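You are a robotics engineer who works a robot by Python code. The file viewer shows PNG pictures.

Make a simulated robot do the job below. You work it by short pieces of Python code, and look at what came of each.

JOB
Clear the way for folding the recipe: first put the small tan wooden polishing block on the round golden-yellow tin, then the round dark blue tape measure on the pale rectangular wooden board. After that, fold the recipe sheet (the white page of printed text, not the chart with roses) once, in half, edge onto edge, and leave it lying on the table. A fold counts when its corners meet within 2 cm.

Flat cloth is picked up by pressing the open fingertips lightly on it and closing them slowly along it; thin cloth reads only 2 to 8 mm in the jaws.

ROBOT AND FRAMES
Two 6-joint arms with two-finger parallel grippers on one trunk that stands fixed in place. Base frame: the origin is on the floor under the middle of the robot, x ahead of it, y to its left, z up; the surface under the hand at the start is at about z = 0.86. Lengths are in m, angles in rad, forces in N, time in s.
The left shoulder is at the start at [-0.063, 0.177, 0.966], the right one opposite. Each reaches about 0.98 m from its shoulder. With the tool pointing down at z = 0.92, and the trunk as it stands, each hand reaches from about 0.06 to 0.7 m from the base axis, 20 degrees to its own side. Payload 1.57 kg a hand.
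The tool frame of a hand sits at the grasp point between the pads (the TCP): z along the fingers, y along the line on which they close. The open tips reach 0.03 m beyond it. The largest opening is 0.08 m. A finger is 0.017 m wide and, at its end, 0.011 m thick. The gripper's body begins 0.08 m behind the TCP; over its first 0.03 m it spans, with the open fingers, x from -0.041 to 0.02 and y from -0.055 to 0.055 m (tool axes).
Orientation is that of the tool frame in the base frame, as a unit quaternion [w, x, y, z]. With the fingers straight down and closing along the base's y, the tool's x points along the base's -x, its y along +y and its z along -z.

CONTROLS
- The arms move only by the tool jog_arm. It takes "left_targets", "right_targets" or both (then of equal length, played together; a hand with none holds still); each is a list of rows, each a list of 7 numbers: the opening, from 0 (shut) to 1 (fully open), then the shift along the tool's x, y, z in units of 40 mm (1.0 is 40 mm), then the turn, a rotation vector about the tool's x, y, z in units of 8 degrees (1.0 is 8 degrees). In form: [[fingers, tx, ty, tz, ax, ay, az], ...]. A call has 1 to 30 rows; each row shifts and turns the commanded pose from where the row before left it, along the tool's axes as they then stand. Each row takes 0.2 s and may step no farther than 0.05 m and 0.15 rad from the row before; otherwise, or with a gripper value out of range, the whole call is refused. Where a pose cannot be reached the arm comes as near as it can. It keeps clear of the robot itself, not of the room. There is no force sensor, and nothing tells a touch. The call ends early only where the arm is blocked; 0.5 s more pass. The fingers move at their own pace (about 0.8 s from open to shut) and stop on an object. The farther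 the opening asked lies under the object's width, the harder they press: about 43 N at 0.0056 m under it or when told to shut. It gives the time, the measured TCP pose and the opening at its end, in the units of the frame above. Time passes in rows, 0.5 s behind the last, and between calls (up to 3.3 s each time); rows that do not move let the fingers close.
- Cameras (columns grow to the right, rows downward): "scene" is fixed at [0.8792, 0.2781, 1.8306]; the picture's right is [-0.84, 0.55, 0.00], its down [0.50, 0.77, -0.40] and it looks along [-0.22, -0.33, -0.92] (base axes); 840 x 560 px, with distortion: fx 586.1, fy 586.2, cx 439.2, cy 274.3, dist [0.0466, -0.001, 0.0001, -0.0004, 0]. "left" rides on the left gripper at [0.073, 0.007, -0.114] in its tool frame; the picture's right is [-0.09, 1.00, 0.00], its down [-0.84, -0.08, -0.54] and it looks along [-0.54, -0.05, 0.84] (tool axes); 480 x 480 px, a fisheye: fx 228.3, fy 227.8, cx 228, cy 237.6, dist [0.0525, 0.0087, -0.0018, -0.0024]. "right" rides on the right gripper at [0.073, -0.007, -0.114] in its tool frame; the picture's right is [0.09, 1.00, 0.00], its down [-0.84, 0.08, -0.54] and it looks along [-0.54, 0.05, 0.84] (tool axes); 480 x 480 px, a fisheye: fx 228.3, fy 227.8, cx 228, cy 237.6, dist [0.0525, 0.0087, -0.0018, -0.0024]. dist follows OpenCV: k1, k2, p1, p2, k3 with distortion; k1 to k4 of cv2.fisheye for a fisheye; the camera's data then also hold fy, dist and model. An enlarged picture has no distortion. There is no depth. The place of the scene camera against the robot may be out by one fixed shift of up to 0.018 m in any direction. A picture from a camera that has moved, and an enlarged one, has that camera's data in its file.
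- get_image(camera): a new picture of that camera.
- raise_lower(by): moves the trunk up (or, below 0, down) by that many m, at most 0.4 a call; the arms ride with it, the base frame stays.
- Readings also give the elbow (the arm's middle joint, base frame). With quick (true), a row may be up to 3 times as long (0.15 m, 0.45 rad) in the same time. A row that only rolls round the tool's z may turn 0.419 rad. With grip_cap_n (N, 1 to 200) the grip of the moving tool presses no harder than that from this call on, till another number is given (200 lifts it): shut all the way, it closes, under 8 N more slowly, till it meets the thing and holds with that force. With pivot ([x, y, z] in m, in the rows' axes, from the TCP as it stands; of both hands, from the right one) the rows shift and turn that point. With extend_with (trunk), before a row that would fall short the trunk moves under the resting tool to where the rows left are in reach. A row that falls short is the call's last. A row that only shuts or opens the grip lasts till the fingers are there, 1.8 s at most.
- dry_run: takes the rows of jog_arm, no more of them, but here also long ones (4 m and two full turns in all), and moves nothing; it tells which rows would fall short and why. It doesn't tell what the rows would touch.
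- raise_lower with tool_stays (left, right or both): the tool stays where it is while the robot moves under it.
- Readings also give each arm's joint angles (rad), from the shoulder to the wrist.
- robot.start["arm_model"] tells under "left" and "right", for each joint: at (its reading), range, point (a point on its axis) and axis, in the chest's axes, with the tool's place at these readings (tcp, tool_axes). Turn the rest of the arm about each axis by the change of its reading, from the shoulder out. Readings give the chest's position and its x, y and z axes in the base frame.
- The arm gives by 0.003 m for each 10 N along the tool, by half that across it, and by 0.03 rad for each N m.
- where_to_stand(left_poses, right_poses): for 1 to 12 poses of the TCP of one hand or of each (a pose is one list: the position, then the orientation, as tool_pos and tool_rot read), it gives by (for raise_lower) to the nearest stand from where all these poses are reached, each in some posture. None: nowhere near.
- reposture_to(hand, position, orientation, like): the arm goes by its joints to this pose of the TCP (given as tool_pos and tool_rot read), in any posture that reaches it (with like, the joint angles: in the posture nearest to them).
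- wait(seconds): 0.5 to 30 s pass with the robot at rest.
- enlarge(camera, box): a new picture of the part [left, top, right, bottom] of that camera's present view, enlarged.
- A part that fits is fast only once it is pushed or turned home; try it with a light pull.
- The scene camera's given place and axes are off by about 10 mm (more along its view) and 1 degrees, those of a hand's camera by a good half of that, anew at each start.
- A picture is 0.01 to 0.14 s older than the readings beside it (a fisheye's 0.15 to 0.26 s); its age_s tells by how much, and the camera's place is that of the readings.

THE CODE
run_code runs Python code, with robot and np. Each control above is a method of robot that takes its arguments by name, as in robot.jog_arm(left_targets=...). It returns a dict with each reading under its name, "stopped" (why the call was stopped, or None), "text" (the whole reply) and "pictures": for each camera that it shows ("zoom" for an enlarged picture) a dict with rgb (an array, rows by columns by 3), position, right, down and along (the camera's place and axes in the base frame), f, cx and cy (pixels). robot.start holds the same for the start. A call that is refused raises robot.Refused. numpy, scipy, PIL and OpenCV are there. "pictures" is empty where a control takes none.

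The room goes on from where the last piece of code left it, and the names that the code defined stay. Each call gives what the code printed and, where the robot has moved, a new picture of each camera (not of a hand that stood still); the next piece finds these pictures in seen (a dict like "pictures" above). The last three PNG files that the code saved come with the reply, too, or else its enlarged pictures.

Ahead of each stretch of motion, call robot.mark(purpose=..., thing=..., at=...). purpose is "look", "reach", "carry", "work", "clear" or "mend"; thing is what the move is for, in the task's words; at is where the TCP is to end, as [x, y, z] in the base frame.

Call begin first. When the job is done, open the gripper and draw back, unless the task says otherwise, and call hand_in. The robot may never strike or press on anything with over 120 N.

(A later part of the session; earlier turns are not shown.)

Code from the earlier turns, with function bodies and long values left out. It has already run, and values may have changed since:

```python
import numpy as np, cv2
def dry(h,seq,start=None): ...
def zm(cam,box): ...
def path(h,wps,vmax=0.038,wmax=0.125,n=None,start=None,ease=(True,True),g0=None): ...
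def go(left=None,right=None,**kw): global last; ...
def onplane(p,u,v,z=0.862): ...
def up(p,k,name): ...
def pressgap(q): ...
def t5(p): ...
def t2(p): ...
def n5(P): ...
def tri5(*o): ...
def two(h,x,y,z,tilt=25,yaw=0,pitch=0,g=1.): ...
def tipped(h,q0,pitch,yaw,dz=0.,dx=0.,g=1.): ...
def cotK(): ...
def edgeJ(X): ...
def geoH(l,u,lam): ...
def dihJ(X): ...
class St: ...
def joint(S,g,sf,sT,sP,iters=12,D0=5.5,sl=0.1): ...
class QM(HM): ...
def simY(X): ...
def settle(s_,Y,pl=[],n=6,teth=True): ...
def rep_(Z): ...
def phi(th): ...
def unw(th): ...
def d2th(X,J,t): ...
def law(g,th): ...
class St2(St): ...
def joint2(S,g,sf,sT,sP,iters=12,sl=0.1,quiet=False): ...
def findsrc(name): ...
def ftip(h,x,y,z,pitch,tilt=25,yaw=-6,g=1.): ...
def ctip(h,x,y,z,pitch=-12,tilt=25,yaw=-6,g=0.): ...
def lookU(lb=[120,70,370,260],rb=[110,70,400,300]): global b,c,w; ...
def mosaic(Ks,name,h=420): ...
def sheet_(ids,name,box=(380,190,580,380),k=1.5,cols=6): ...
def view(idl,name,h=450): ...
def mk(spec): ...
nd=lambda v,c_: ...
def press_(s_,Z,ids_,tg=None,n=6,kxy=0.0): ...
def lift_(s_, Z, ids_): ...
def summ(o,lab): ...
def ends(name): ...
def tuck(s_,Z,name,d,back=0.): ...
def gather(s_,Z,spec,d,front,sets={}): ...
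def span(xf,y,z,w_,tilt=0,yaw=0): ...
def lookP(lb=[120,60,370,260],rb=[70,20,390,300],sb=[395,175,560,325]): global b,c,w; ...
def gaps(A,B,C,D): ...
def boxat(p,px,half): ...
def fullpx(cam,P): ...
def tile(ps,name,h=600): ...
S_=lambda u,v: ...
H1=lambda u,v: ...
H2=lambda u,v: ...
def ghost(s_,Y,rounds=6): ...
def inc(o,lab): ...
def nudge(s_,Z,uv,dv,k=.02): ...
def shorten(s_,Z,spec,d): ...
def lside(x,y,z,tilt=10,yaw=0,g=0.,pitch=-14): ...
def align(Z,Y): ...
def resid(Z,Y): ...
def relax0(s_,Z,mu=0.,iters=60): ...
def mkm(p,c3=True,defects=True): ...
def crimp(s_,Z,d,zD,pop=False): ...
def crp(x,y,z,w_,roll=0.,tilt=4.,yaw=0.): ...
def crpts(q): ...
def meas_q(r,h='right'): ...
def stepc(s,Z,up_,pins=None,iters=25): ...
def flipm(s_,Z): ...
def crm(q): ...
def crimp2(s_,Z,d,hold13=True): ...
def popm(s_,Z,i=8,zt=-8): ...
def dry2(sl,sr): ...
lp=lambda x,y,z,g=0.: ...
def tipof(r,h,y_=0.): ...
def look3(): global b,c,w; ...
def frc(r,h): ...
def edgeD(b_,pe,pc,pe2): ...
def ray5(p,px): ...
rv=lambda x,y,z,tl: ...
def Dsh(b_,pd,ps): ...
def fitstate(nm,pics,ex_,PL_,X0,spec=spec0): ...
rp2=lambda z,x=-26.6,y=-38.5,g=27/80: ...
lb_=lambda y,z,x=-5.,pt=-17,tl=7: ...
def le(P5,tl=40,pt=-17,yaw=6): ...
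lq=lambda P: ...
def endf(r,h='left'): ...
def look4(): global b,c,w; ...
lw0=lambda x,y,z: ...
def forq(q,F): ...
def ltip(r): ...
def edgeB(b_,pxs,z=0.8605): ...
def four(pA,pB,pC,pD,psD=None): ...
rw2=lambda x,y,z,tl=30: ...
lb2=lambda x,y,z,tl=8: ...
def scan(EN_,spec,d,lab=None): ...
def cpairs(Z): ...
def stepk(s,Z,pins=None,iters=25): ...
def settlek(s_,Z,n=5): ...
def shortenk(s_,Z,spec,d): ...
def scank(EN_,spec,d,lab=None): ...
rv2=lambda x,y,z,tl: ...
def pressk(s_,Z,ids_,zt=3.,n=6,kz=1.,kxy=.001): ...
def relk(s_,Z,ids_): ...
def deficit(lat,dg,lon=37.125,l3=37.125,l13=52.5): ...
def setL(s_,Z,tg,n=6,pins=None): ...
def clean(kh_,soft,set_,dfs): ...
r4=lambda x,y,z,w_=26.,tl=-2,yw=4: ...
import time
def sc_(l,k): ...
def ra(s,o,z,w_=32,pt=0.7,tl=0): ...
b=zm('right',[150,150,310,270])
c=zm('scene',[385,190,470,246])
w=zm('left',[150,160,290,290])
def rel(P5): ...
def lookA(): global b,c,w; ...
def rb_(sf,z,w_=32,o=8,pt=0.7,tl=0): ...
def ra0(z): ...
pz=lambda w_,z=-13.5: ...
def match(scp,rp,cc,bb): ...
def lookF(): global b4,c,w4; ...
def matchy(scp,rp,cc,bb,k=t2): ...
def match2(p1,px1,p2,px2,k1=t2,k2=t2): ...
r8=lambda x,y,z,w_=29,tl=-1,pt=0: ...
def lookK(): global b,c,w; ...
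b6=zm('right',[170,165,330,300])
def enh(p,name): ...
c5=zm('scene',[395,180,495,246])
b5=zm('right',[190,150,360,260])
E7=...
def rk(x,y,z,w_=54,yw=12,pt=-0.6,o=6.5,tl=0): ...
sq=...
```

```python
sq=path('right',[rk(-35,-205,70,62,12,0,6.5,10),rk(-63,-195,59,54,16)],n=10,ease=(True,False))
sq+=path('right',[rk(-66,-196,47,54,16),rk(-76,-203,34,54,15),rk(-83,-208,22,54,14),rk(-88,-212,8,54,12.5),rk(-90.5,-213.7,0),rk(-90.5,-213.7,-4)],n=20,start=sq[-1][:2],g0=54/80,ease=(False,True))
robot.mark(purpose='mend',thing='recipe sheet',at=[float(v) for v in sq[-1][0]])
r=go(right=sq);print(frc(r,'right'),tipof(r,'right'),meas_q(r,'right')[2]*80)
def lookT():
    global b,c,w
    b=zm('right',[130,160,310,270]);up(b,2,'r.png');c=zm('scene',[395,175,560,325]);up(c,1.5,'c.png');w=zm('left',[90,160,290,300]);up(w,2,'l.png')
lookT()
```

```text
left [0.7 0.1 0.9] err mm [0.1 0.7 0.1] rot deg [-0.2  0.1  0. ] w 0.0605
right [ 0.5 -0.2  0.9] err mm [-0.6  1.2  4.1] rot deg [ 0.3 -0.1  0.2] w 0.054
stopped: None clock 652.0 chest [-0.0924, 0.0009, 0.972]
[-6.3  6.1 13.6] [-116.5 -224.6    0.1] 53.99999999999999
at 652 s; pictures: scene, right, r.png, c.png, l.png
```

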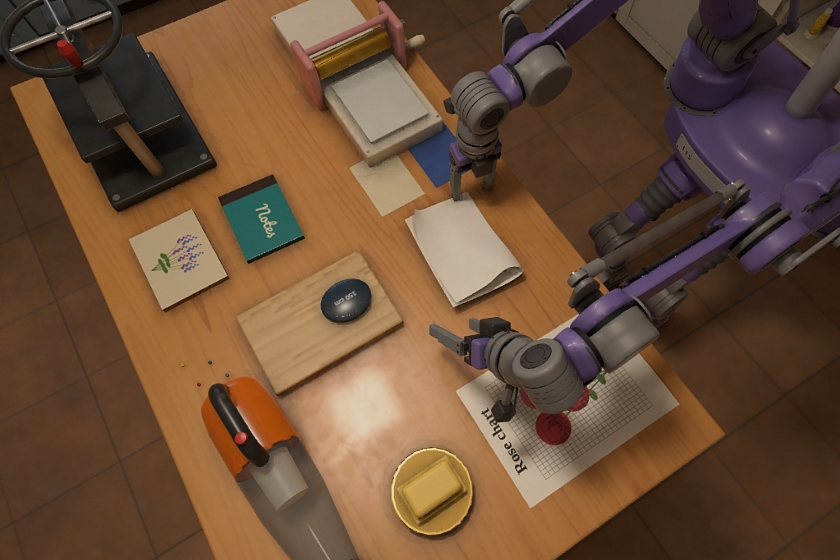

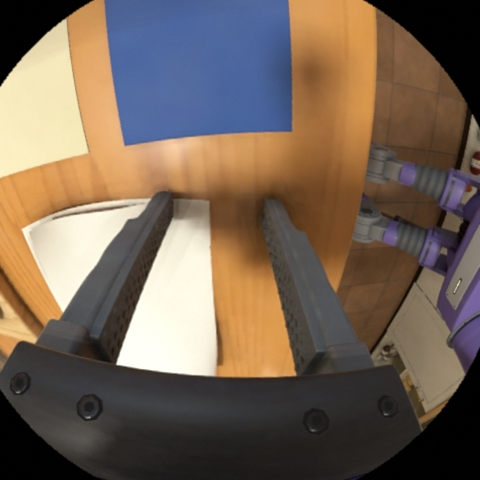

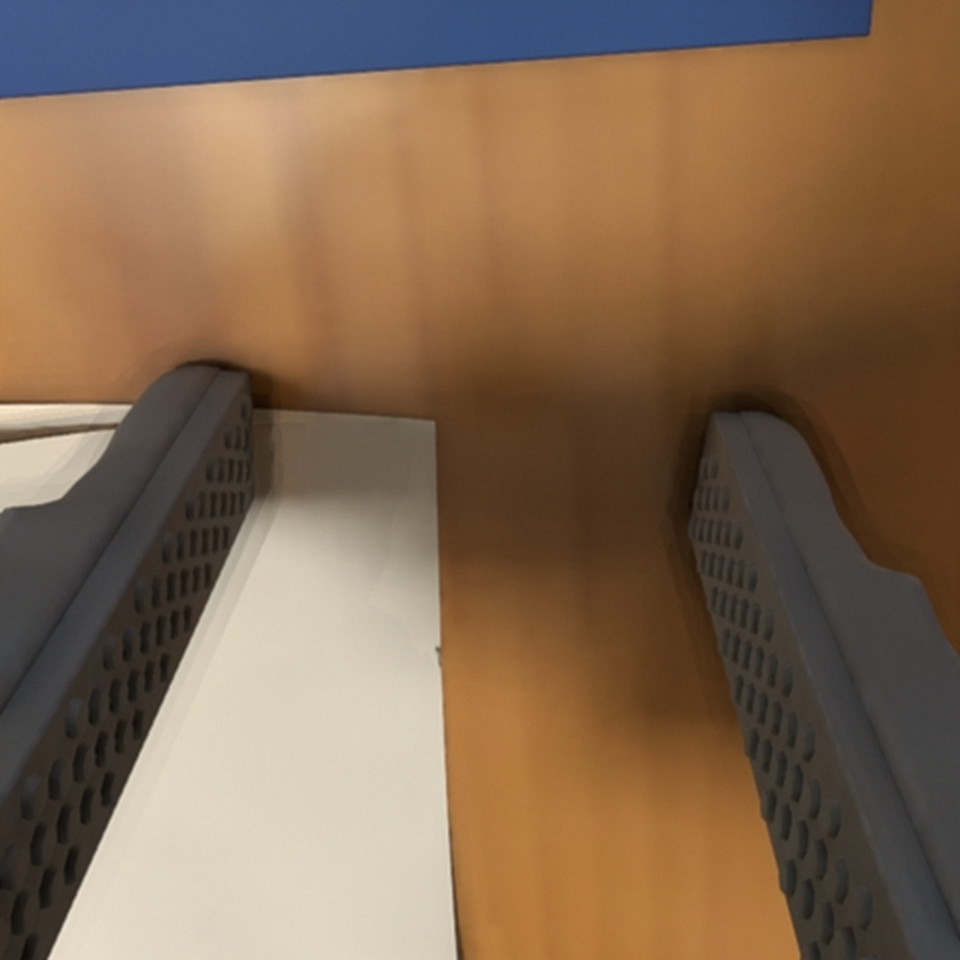

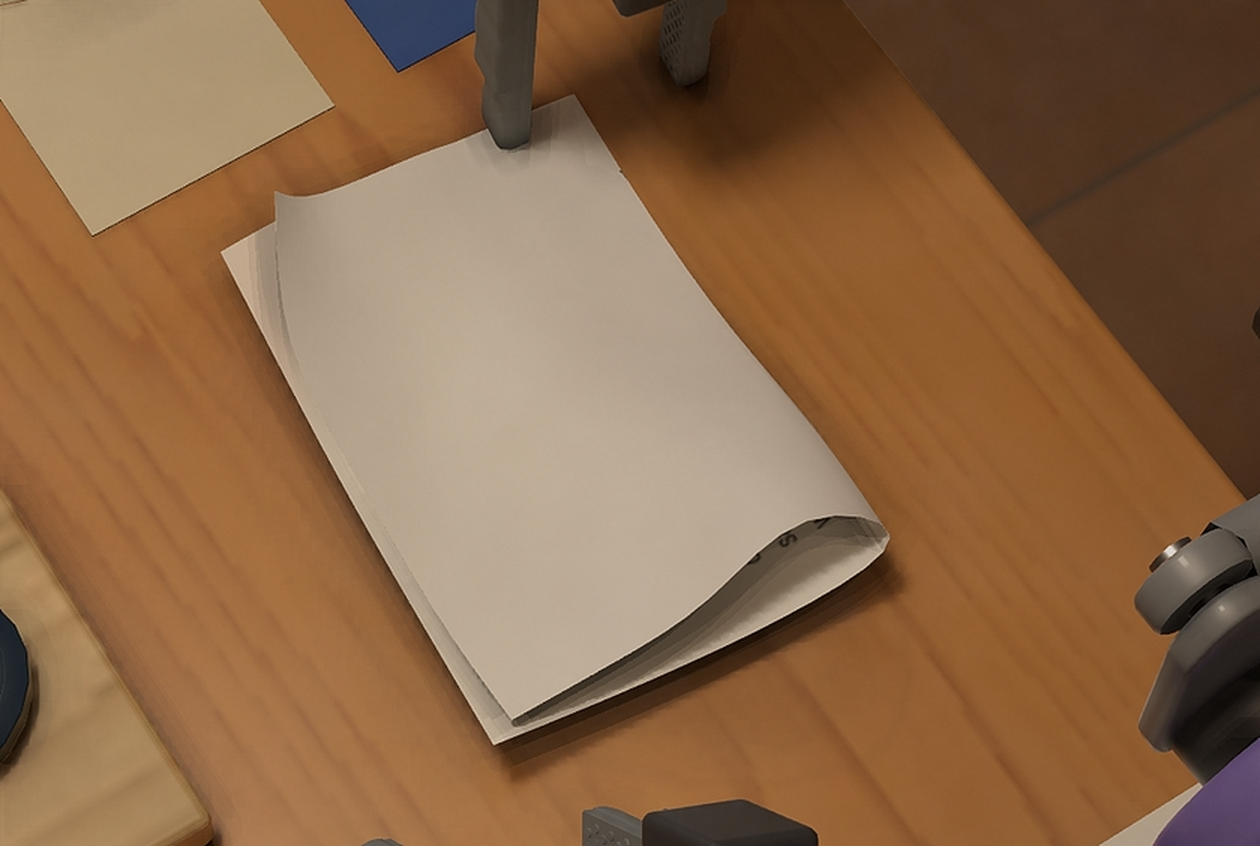

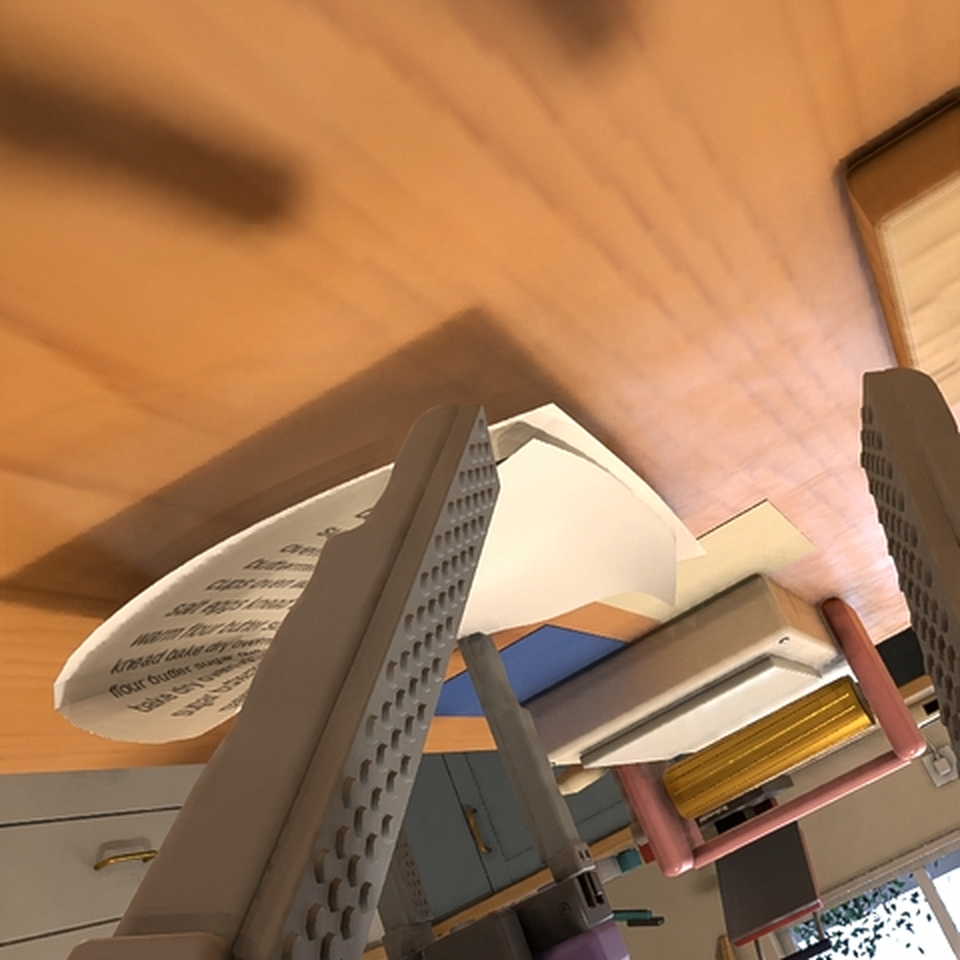

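```python
uE=np.array([np.cos(np.radians(12)),np.sin(np.radians(12))]);vE=np.array([uE[1],-uE[0]])
for nm,px in (('K',(434,421)),('cr1',(438,560)),('cr2',(440,650)),('cr3',(448,800)),('edge',(255,409)),('fr',(248,374)),('re',(713,413))):
    a,d=ray5(b,px);P=a+0.1*d;print(nm,P.round(1),rel(P).round(1))
for px in ((573,95),(622,172),(680,262),(740,340)): P=n5(onplane(c,*t5(px),0.861));print(px,P.round(1),rel(P).round(1))
print(tri5((c,*t5((622,172))),(b,*t2((440,650)))))
```

```text
K [-110.2 -218.5    0.1] [7.4 4.6 0. ]
cr1 [-115.6 -200.1    0.1] [ 6.  23.7  0. ]
cr2 [-119.4 -186.6    0.1] [ 5.  37.7  0. ]
cr3 [-127.5 -160.9    0.1] [ 2.4 64.6  0. ]
edge [ -89.5 -213.6    0.1] [28.6  5.1  0. ]
fr [ -88.  -217.7    0.1] [29.3  0.8  0. ]
re [-141.5 -229.4    0.1] [-25.4   0.5   0. ]
(573, 95) [-111.9 -217.9    0. ] [ 5.9  5.6 -0.1]
(622, 172) [-121.6 -185.5    0. ] [ 3.1 39.3 -0.1]
(680, 262) [-133.  -148.4    0. ] [-0.3 77.9 -0.1]
(740, 340) [-145.7 -116.4    0. ] [ -6.1 111.9  -0.1]
(array([-120.6, -185.9,   -0.7]), array([1.1, 1.1]))
at 652 s; pictures: none, as the robot has not moved
```

```python
rq=lambda w_,z,pt:rk(-90.5,-213.7,z,w_,12,pt)
sq=[rq(w_,-5,0.8) for w_ in (50.5,47,43.5,40,36.5,36.5)]+[rq(36.5,-8,0.5),rq(36.5,-12,0.2),rq(36.5,-15,0),rq(36.5,-16,0)]
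robot.mark(purpose='mend',thing='recipe sheet',at=[float(v) for v in sq[-1][0]])
r=go(right=sq);print(frc(r,'right'),tipof(r,'right'),meas_q(r,'right')[2]*80)
lookT()
```

```text
left [0.7 0.1 0.9] err mm [-0.9  0.7  2.4] rot deg [-0.1  0.  -0. ] w 0.0605
right [ 0.5 -0.2  0.9] err mm [-1.9  1.2 15.3] rot deg [-0.  -1.1 -0. ] w 0.0364
stopped: None clock 654.5 chest [-0.0941, 0.0014, 0.971]
[-15.   3.  51.] [-108.7 -223.2   -0.7] 36.4
at 655 s; pictures: scene, right, r.png, c.png, l.png
```

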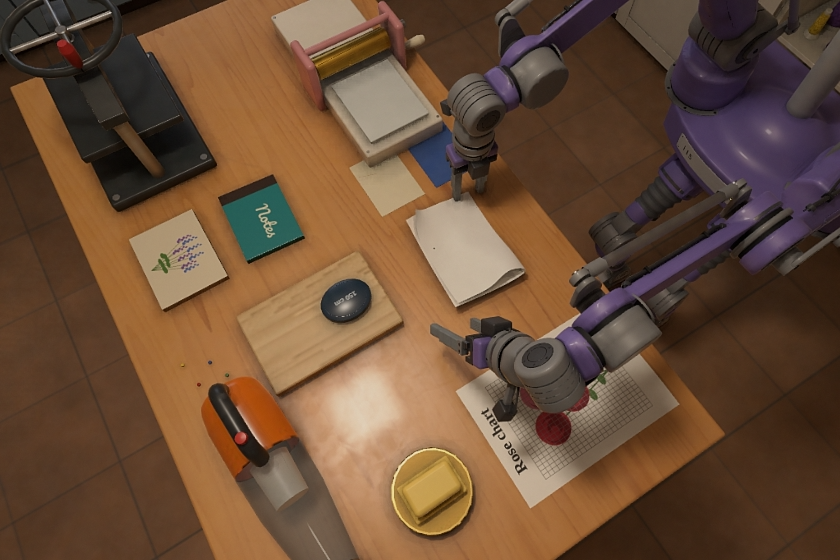

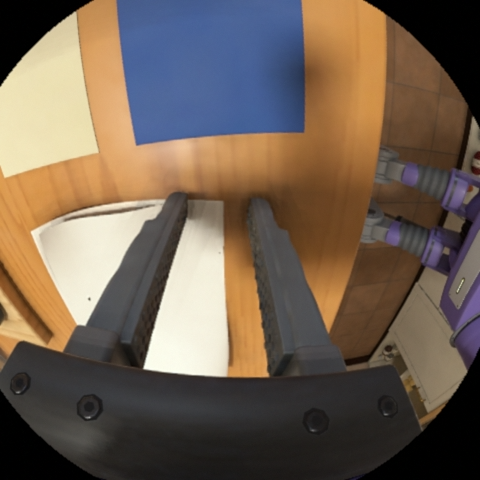

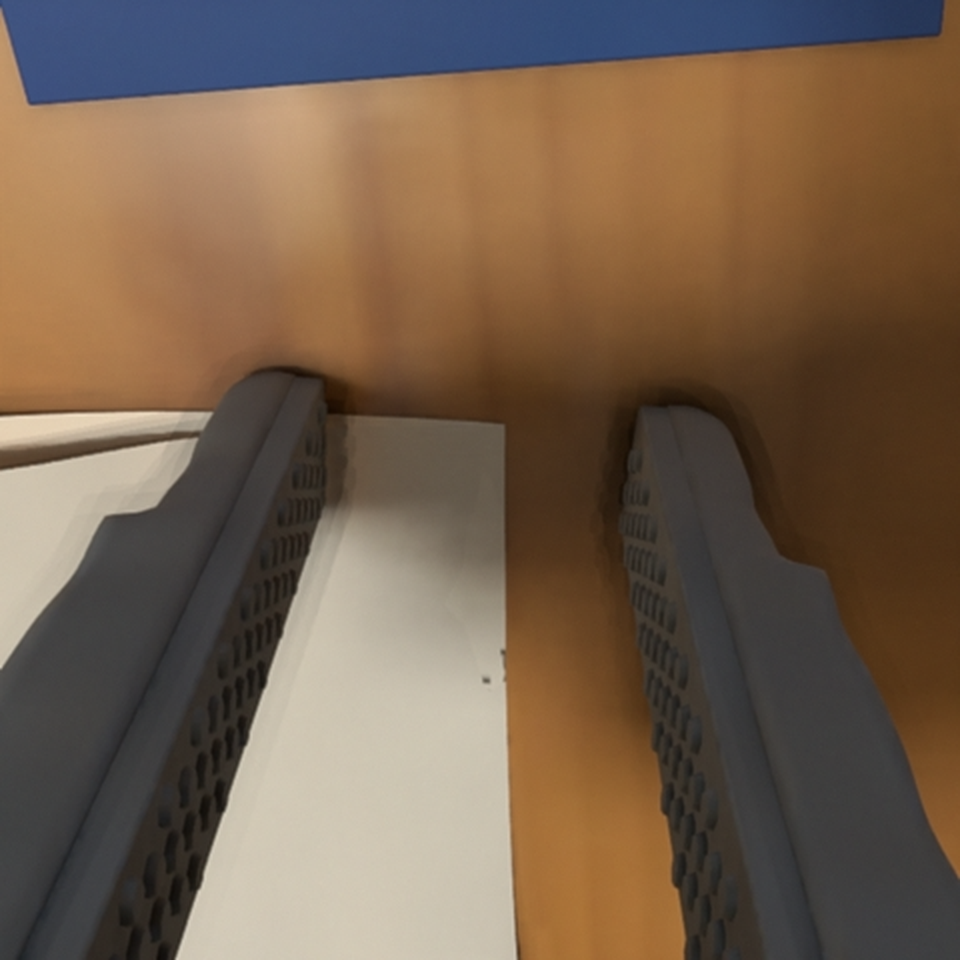

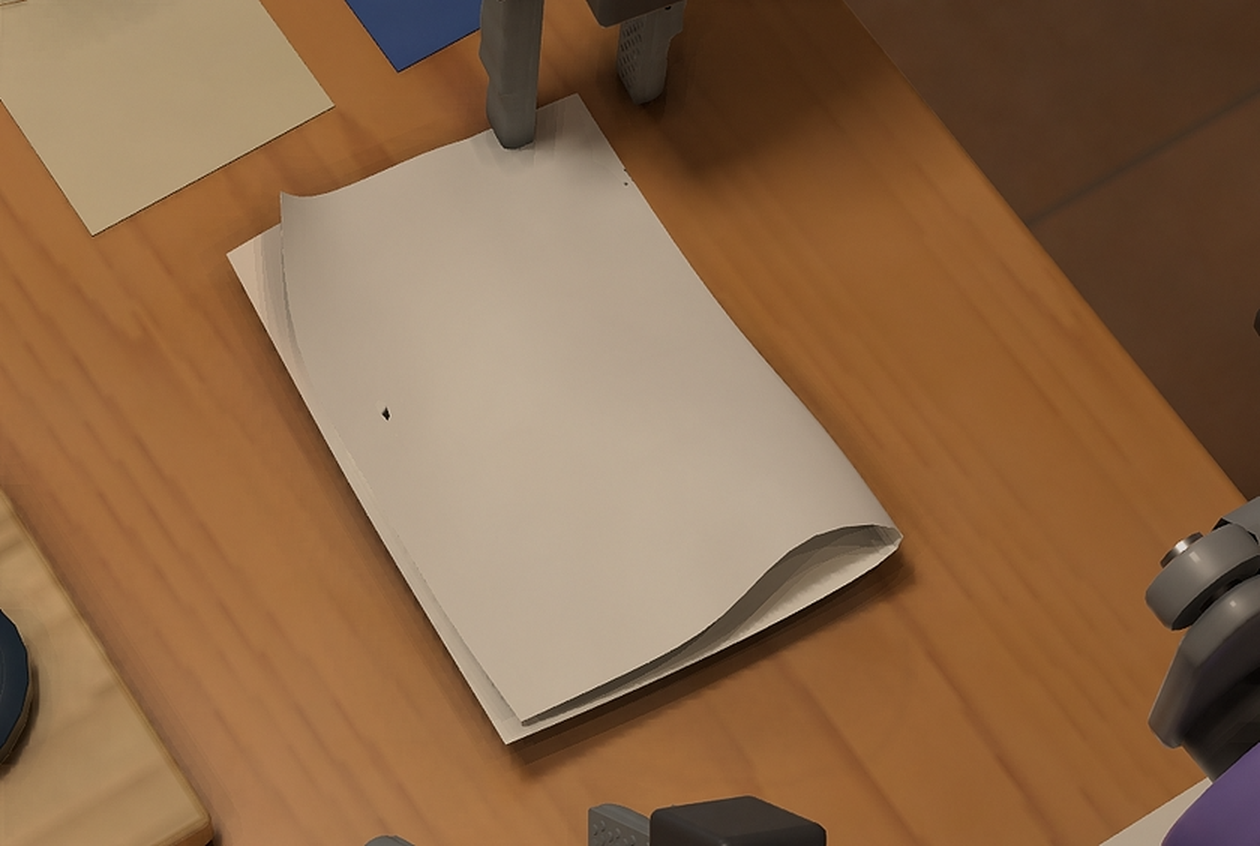

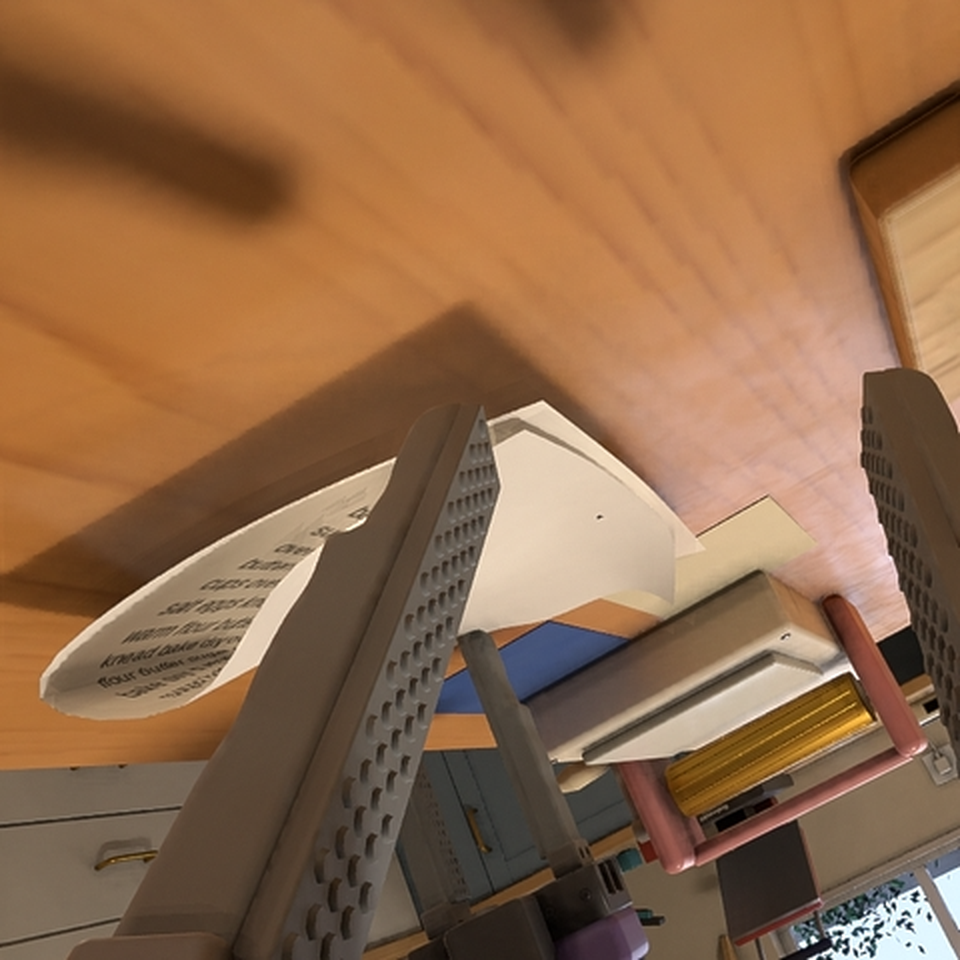

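```python
def Kpos(px):
    a,d=ray5(b,px);P=a-0.3*d;return rel(P).round(1)
sq=[rq(33,-16,-0.2),rq(33,-16,-0.2),rq(29.5,-16,-0.4),rq(29.5,-16,-0.4)]
r=go(right=sq);print(frc(r,'right'),tipof(r,'right'),meas_q(r,'right')[2]*80)
lookT()
```

```text
left [0.7 0.1 1. ] err mm [-1.   0.8  2.5] rot deg [-0.1  0.  -0. ] w 0.0605
right [ 0.5 -0.2  0.9] err mm [-2.3 -0.1 14.8] rot deg [ 0.1 -0.8 -0.2] w 0.03
stopped: None clock 655.4 chest [-0.0941, 0.0015, 0.9709]
[-13.7  -5.7  49.3] [-105.4 -223.8   -1.2] 30.0
at 655 s; pictures: scene, right, r.png, c.png, l.png
```

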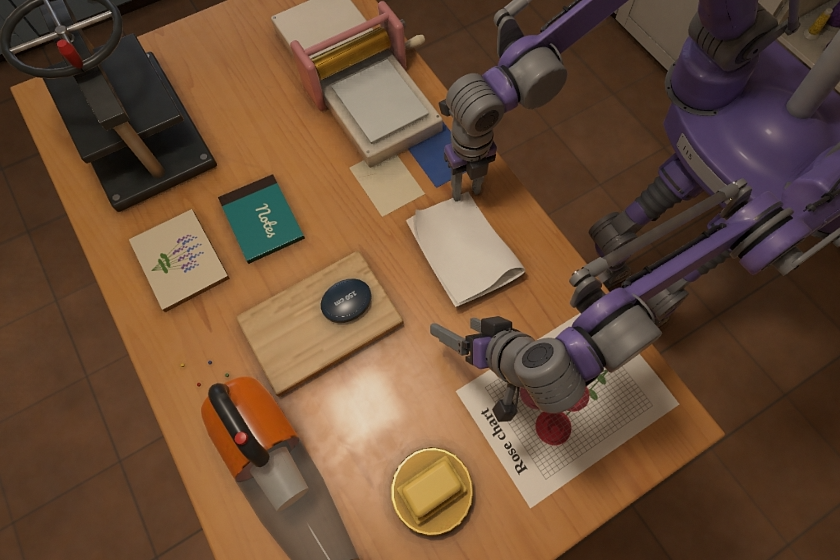

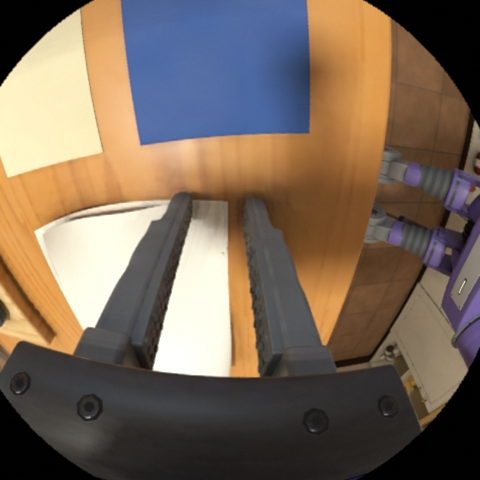

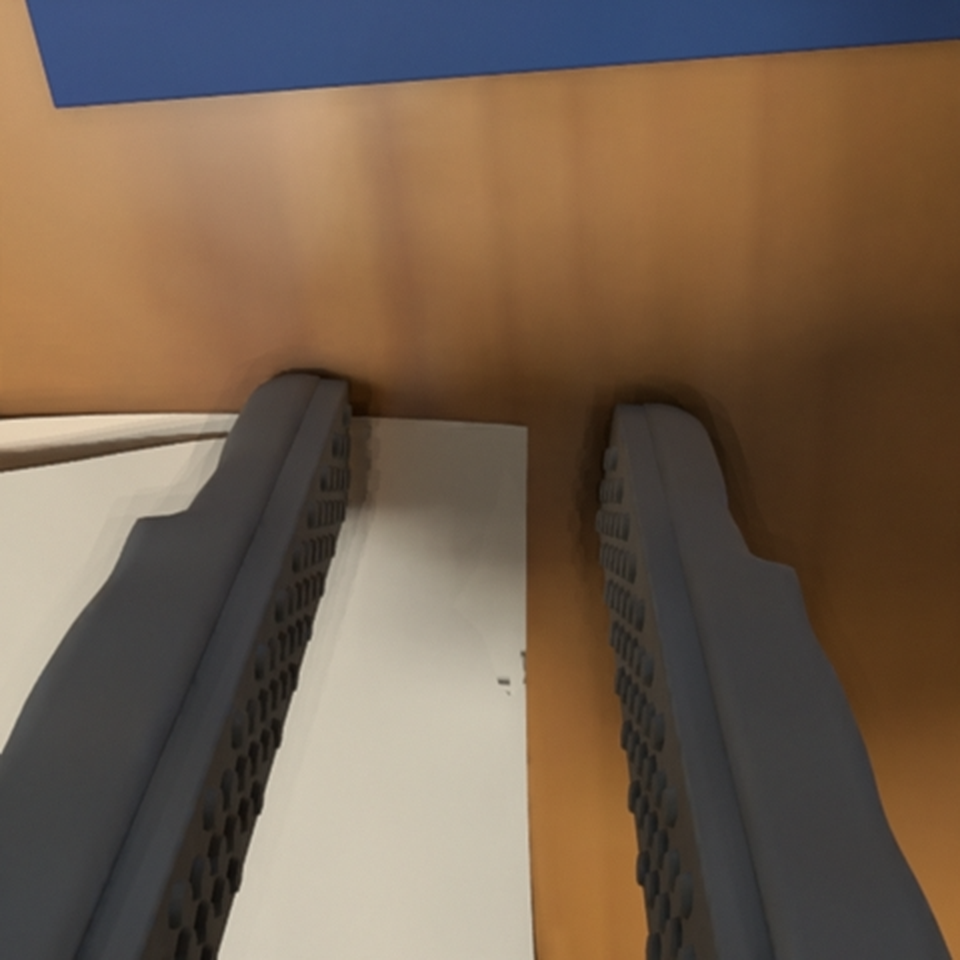

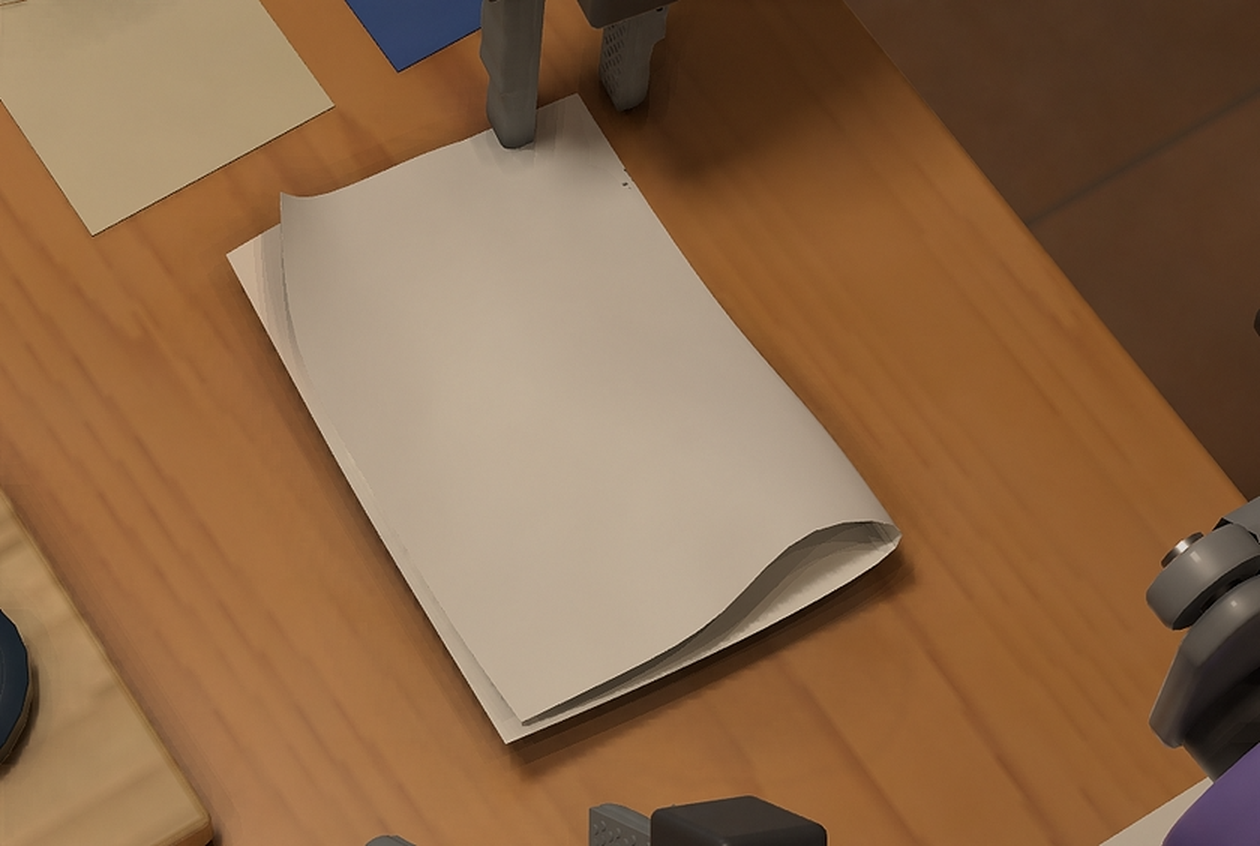

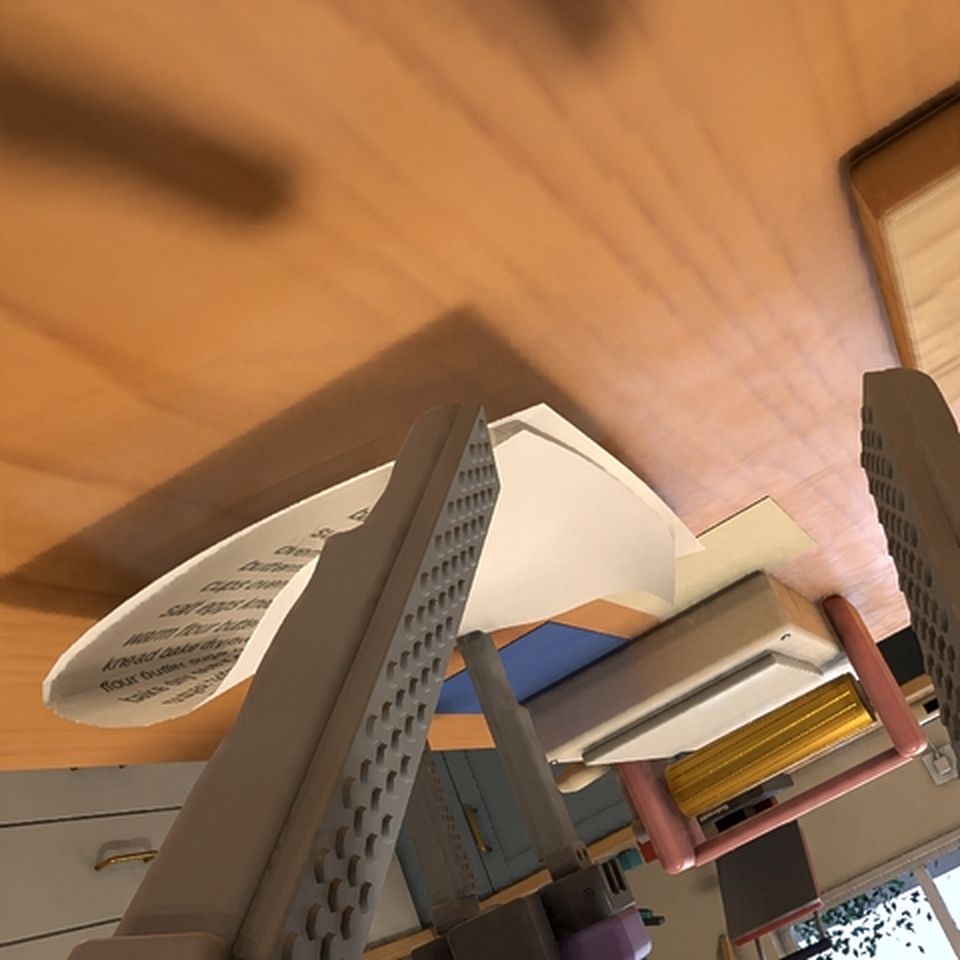

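```python
print(Kpos((527,426)),Kpos((347,381)),Kpos((616,405)))
sq=[rq(26,-16,-0.7),rq(26,-16,-0.7)]
r=go(right=sq);print(frc(r,'right'),tipof(r,'right'),meas_q(r,'right')[2]*80)
b=zm('right',[130,160,310,270]);up(b,2,'r.png');c=zm('scene',[395,175,560,325]);up(c,1.5,'c.png');c8=zm('scene',[450,178,490,205]);up(c8,1.5,'l.png')
```

```text
[-4.   6.3  0.9] [17.6  2.5  0.9] [-14.3   2.6   0.9]
left [0.7 0.1 1. ] err mm [-1.1  0.8  2.7] rot deg [-0.2 -0.1  0.1] w 0.0605
right [ 0.5 -0.2  0.9] err mm [-3.   1.5 15.7] rot deg [ 0.2 -0.8 -0.2] w 0.0258
stopped: None clock 656.1 chest [-0.0942, 0.0015, 0.9709]
[-21.3   2.4  52.2] [-104.8 -222.2   -0.3] 25.8
at 656 s; pictures: scene, right, r.png, c.png, l.png
```

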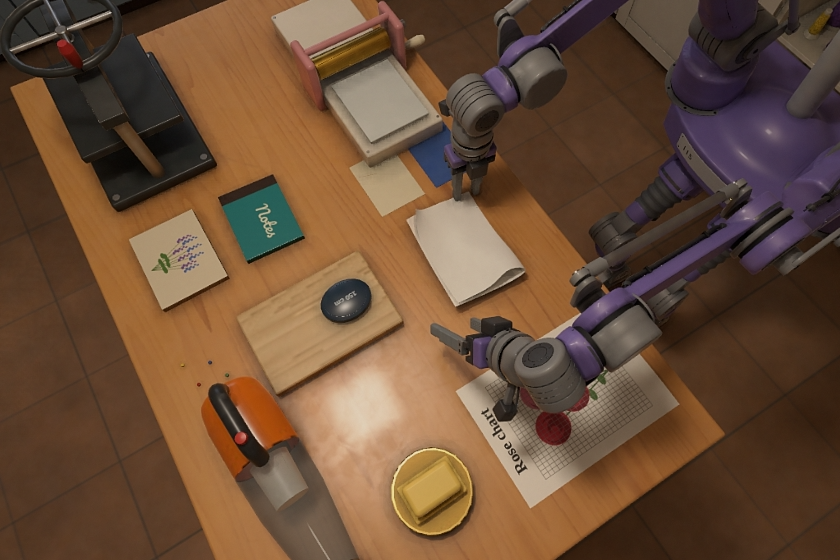

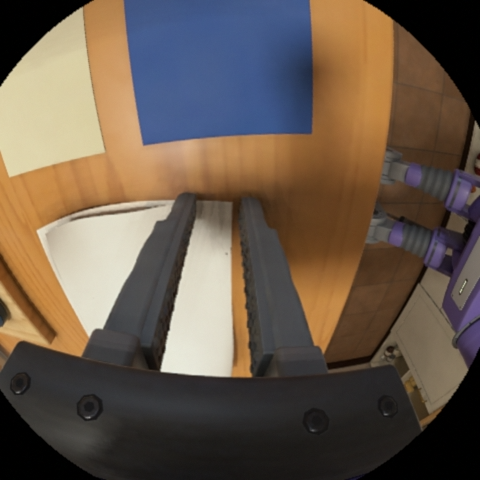

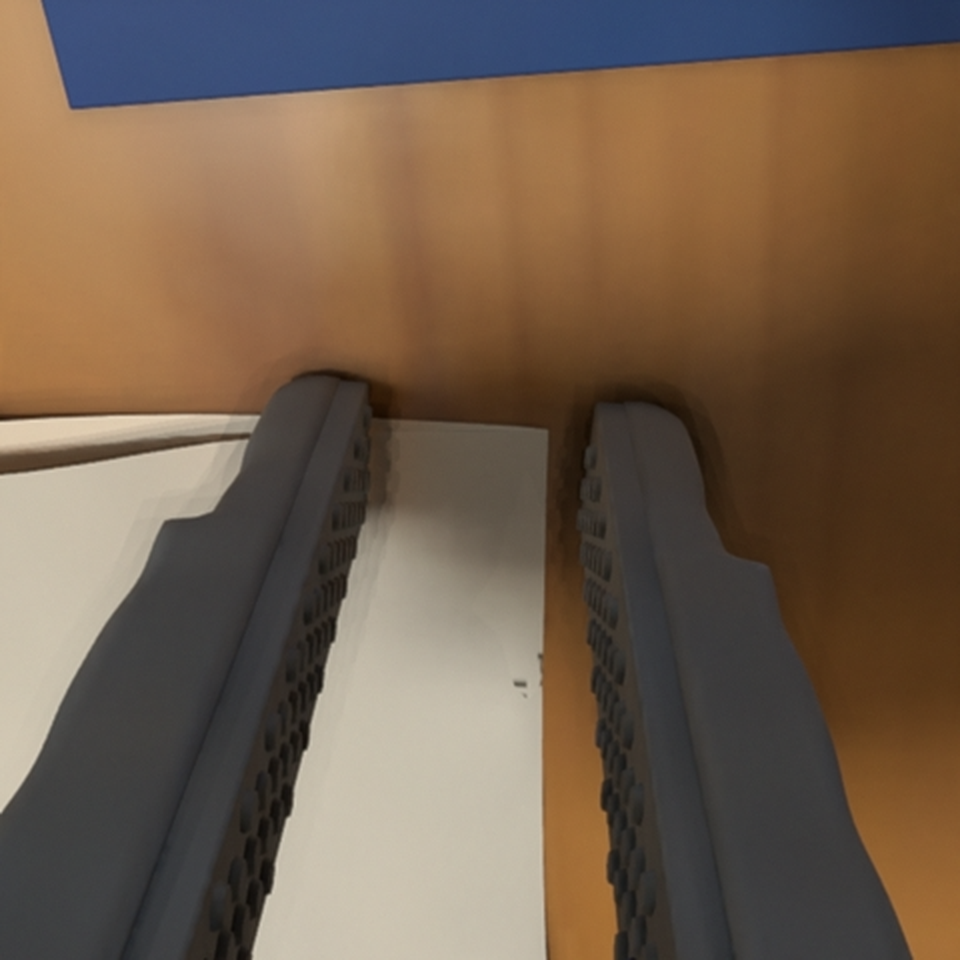

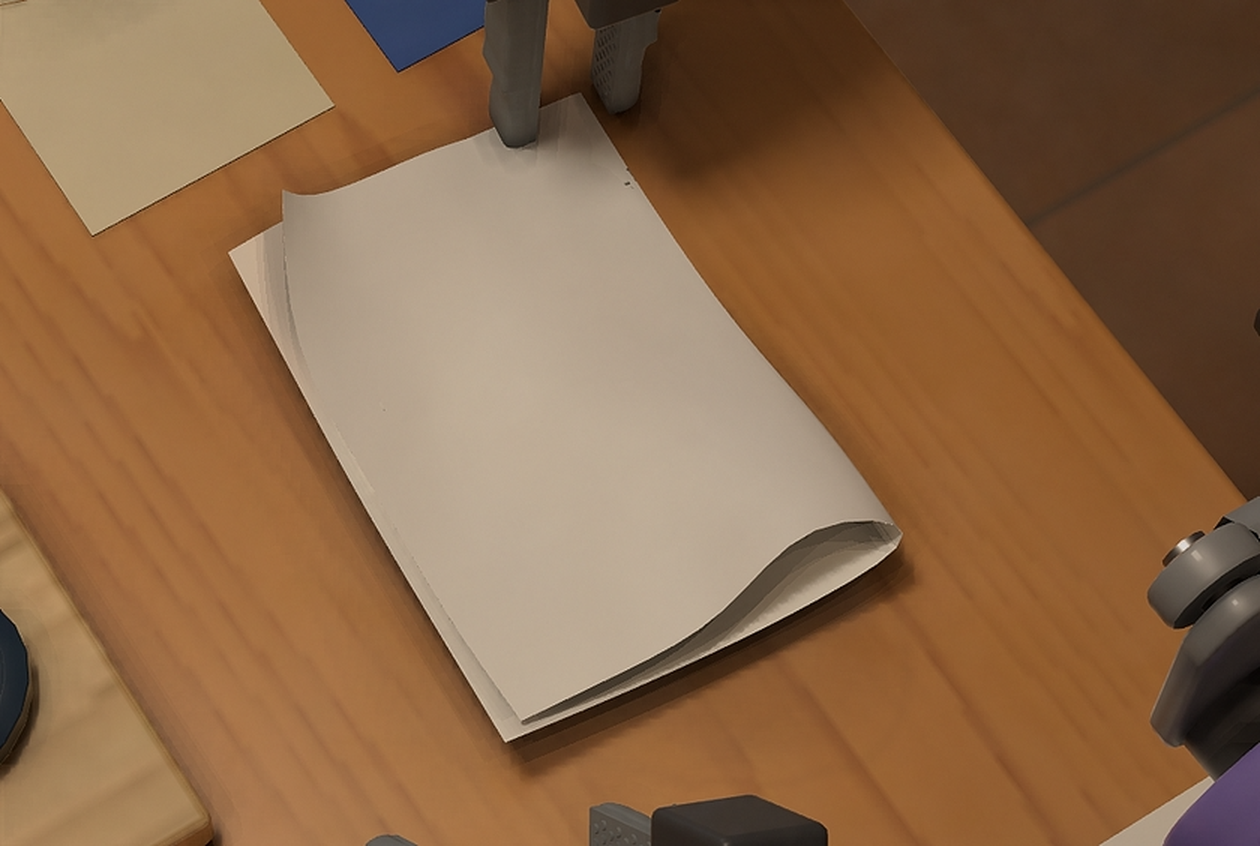

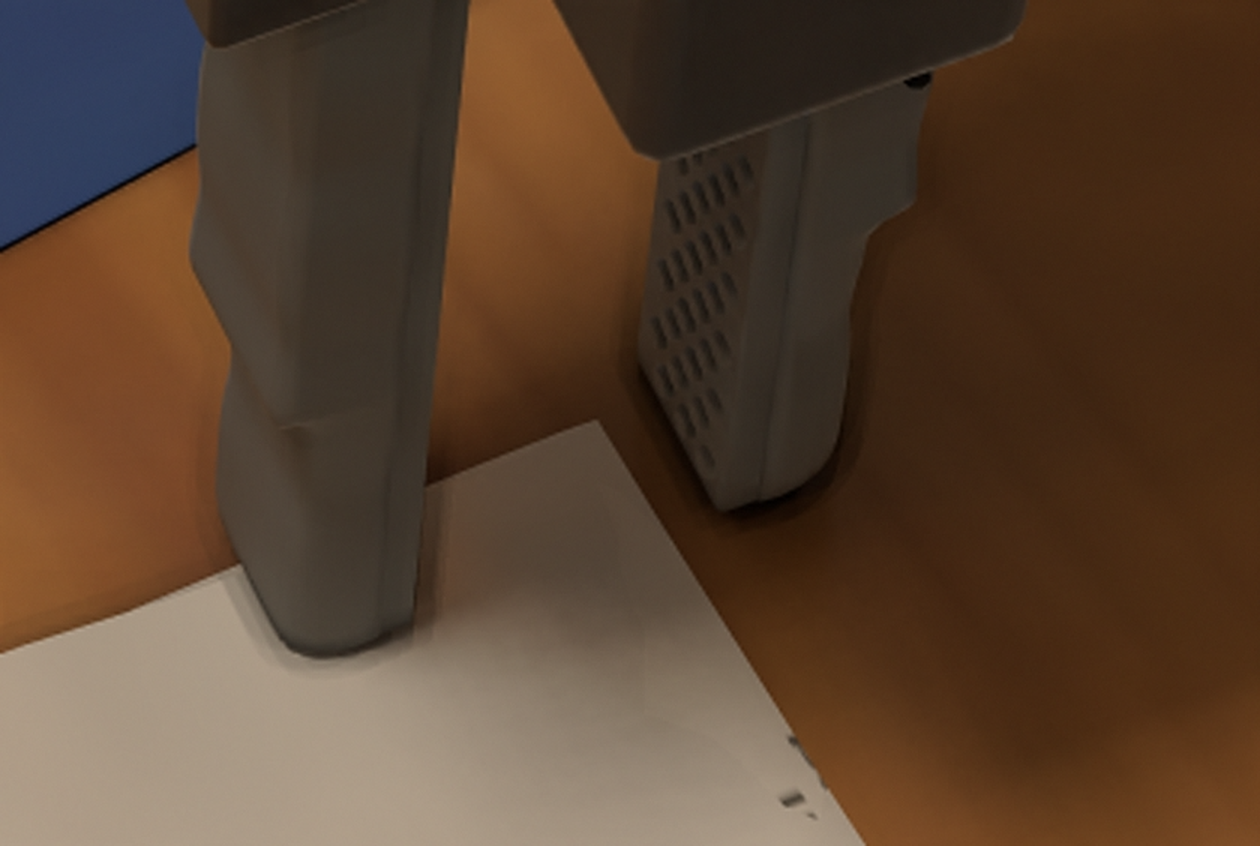

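```python
sq=[rq(22.5,-16,-0.9),rq(22.5,-16,-0.9),rq(19,-16,-1.1),rq(19,-16,-1.1)]
r=go(right=sq);print(frc(r,'right'),tipof(r,'right'),meas_q(r,'right')[2]*80)
def lookU():
    global b,c,c8
    b=zm('right',[130,160,310,270]);up(b,2,'r.png');c=zm('scene',[395,175,560,325]);up(c,1.5,'c.png');c8=zm('scene',[450,178,490,205]);up(c8,1.5,'l.png')
lookU()
```

```text
left [0.7 0.1 1. ] err mm [-0.9  0.8  2.6] rot deg [-0.1  0.  -0. ] w 0.0605
right [ 0.5 -0.2  0.9] err mm [-3.3  1.1 16.1] rot deg [ 0.1 -0.4  0.1] w 0.0197
stopped: None clock 657.2 chest [-0.0939, 0.0014, 0.9709]
[-22.2  -0.7  53.5] [-101.7 -222.1    0.1] 19.699999999999996
at 658 s; pictures: scene, right, r.png, c.png, l.png
```

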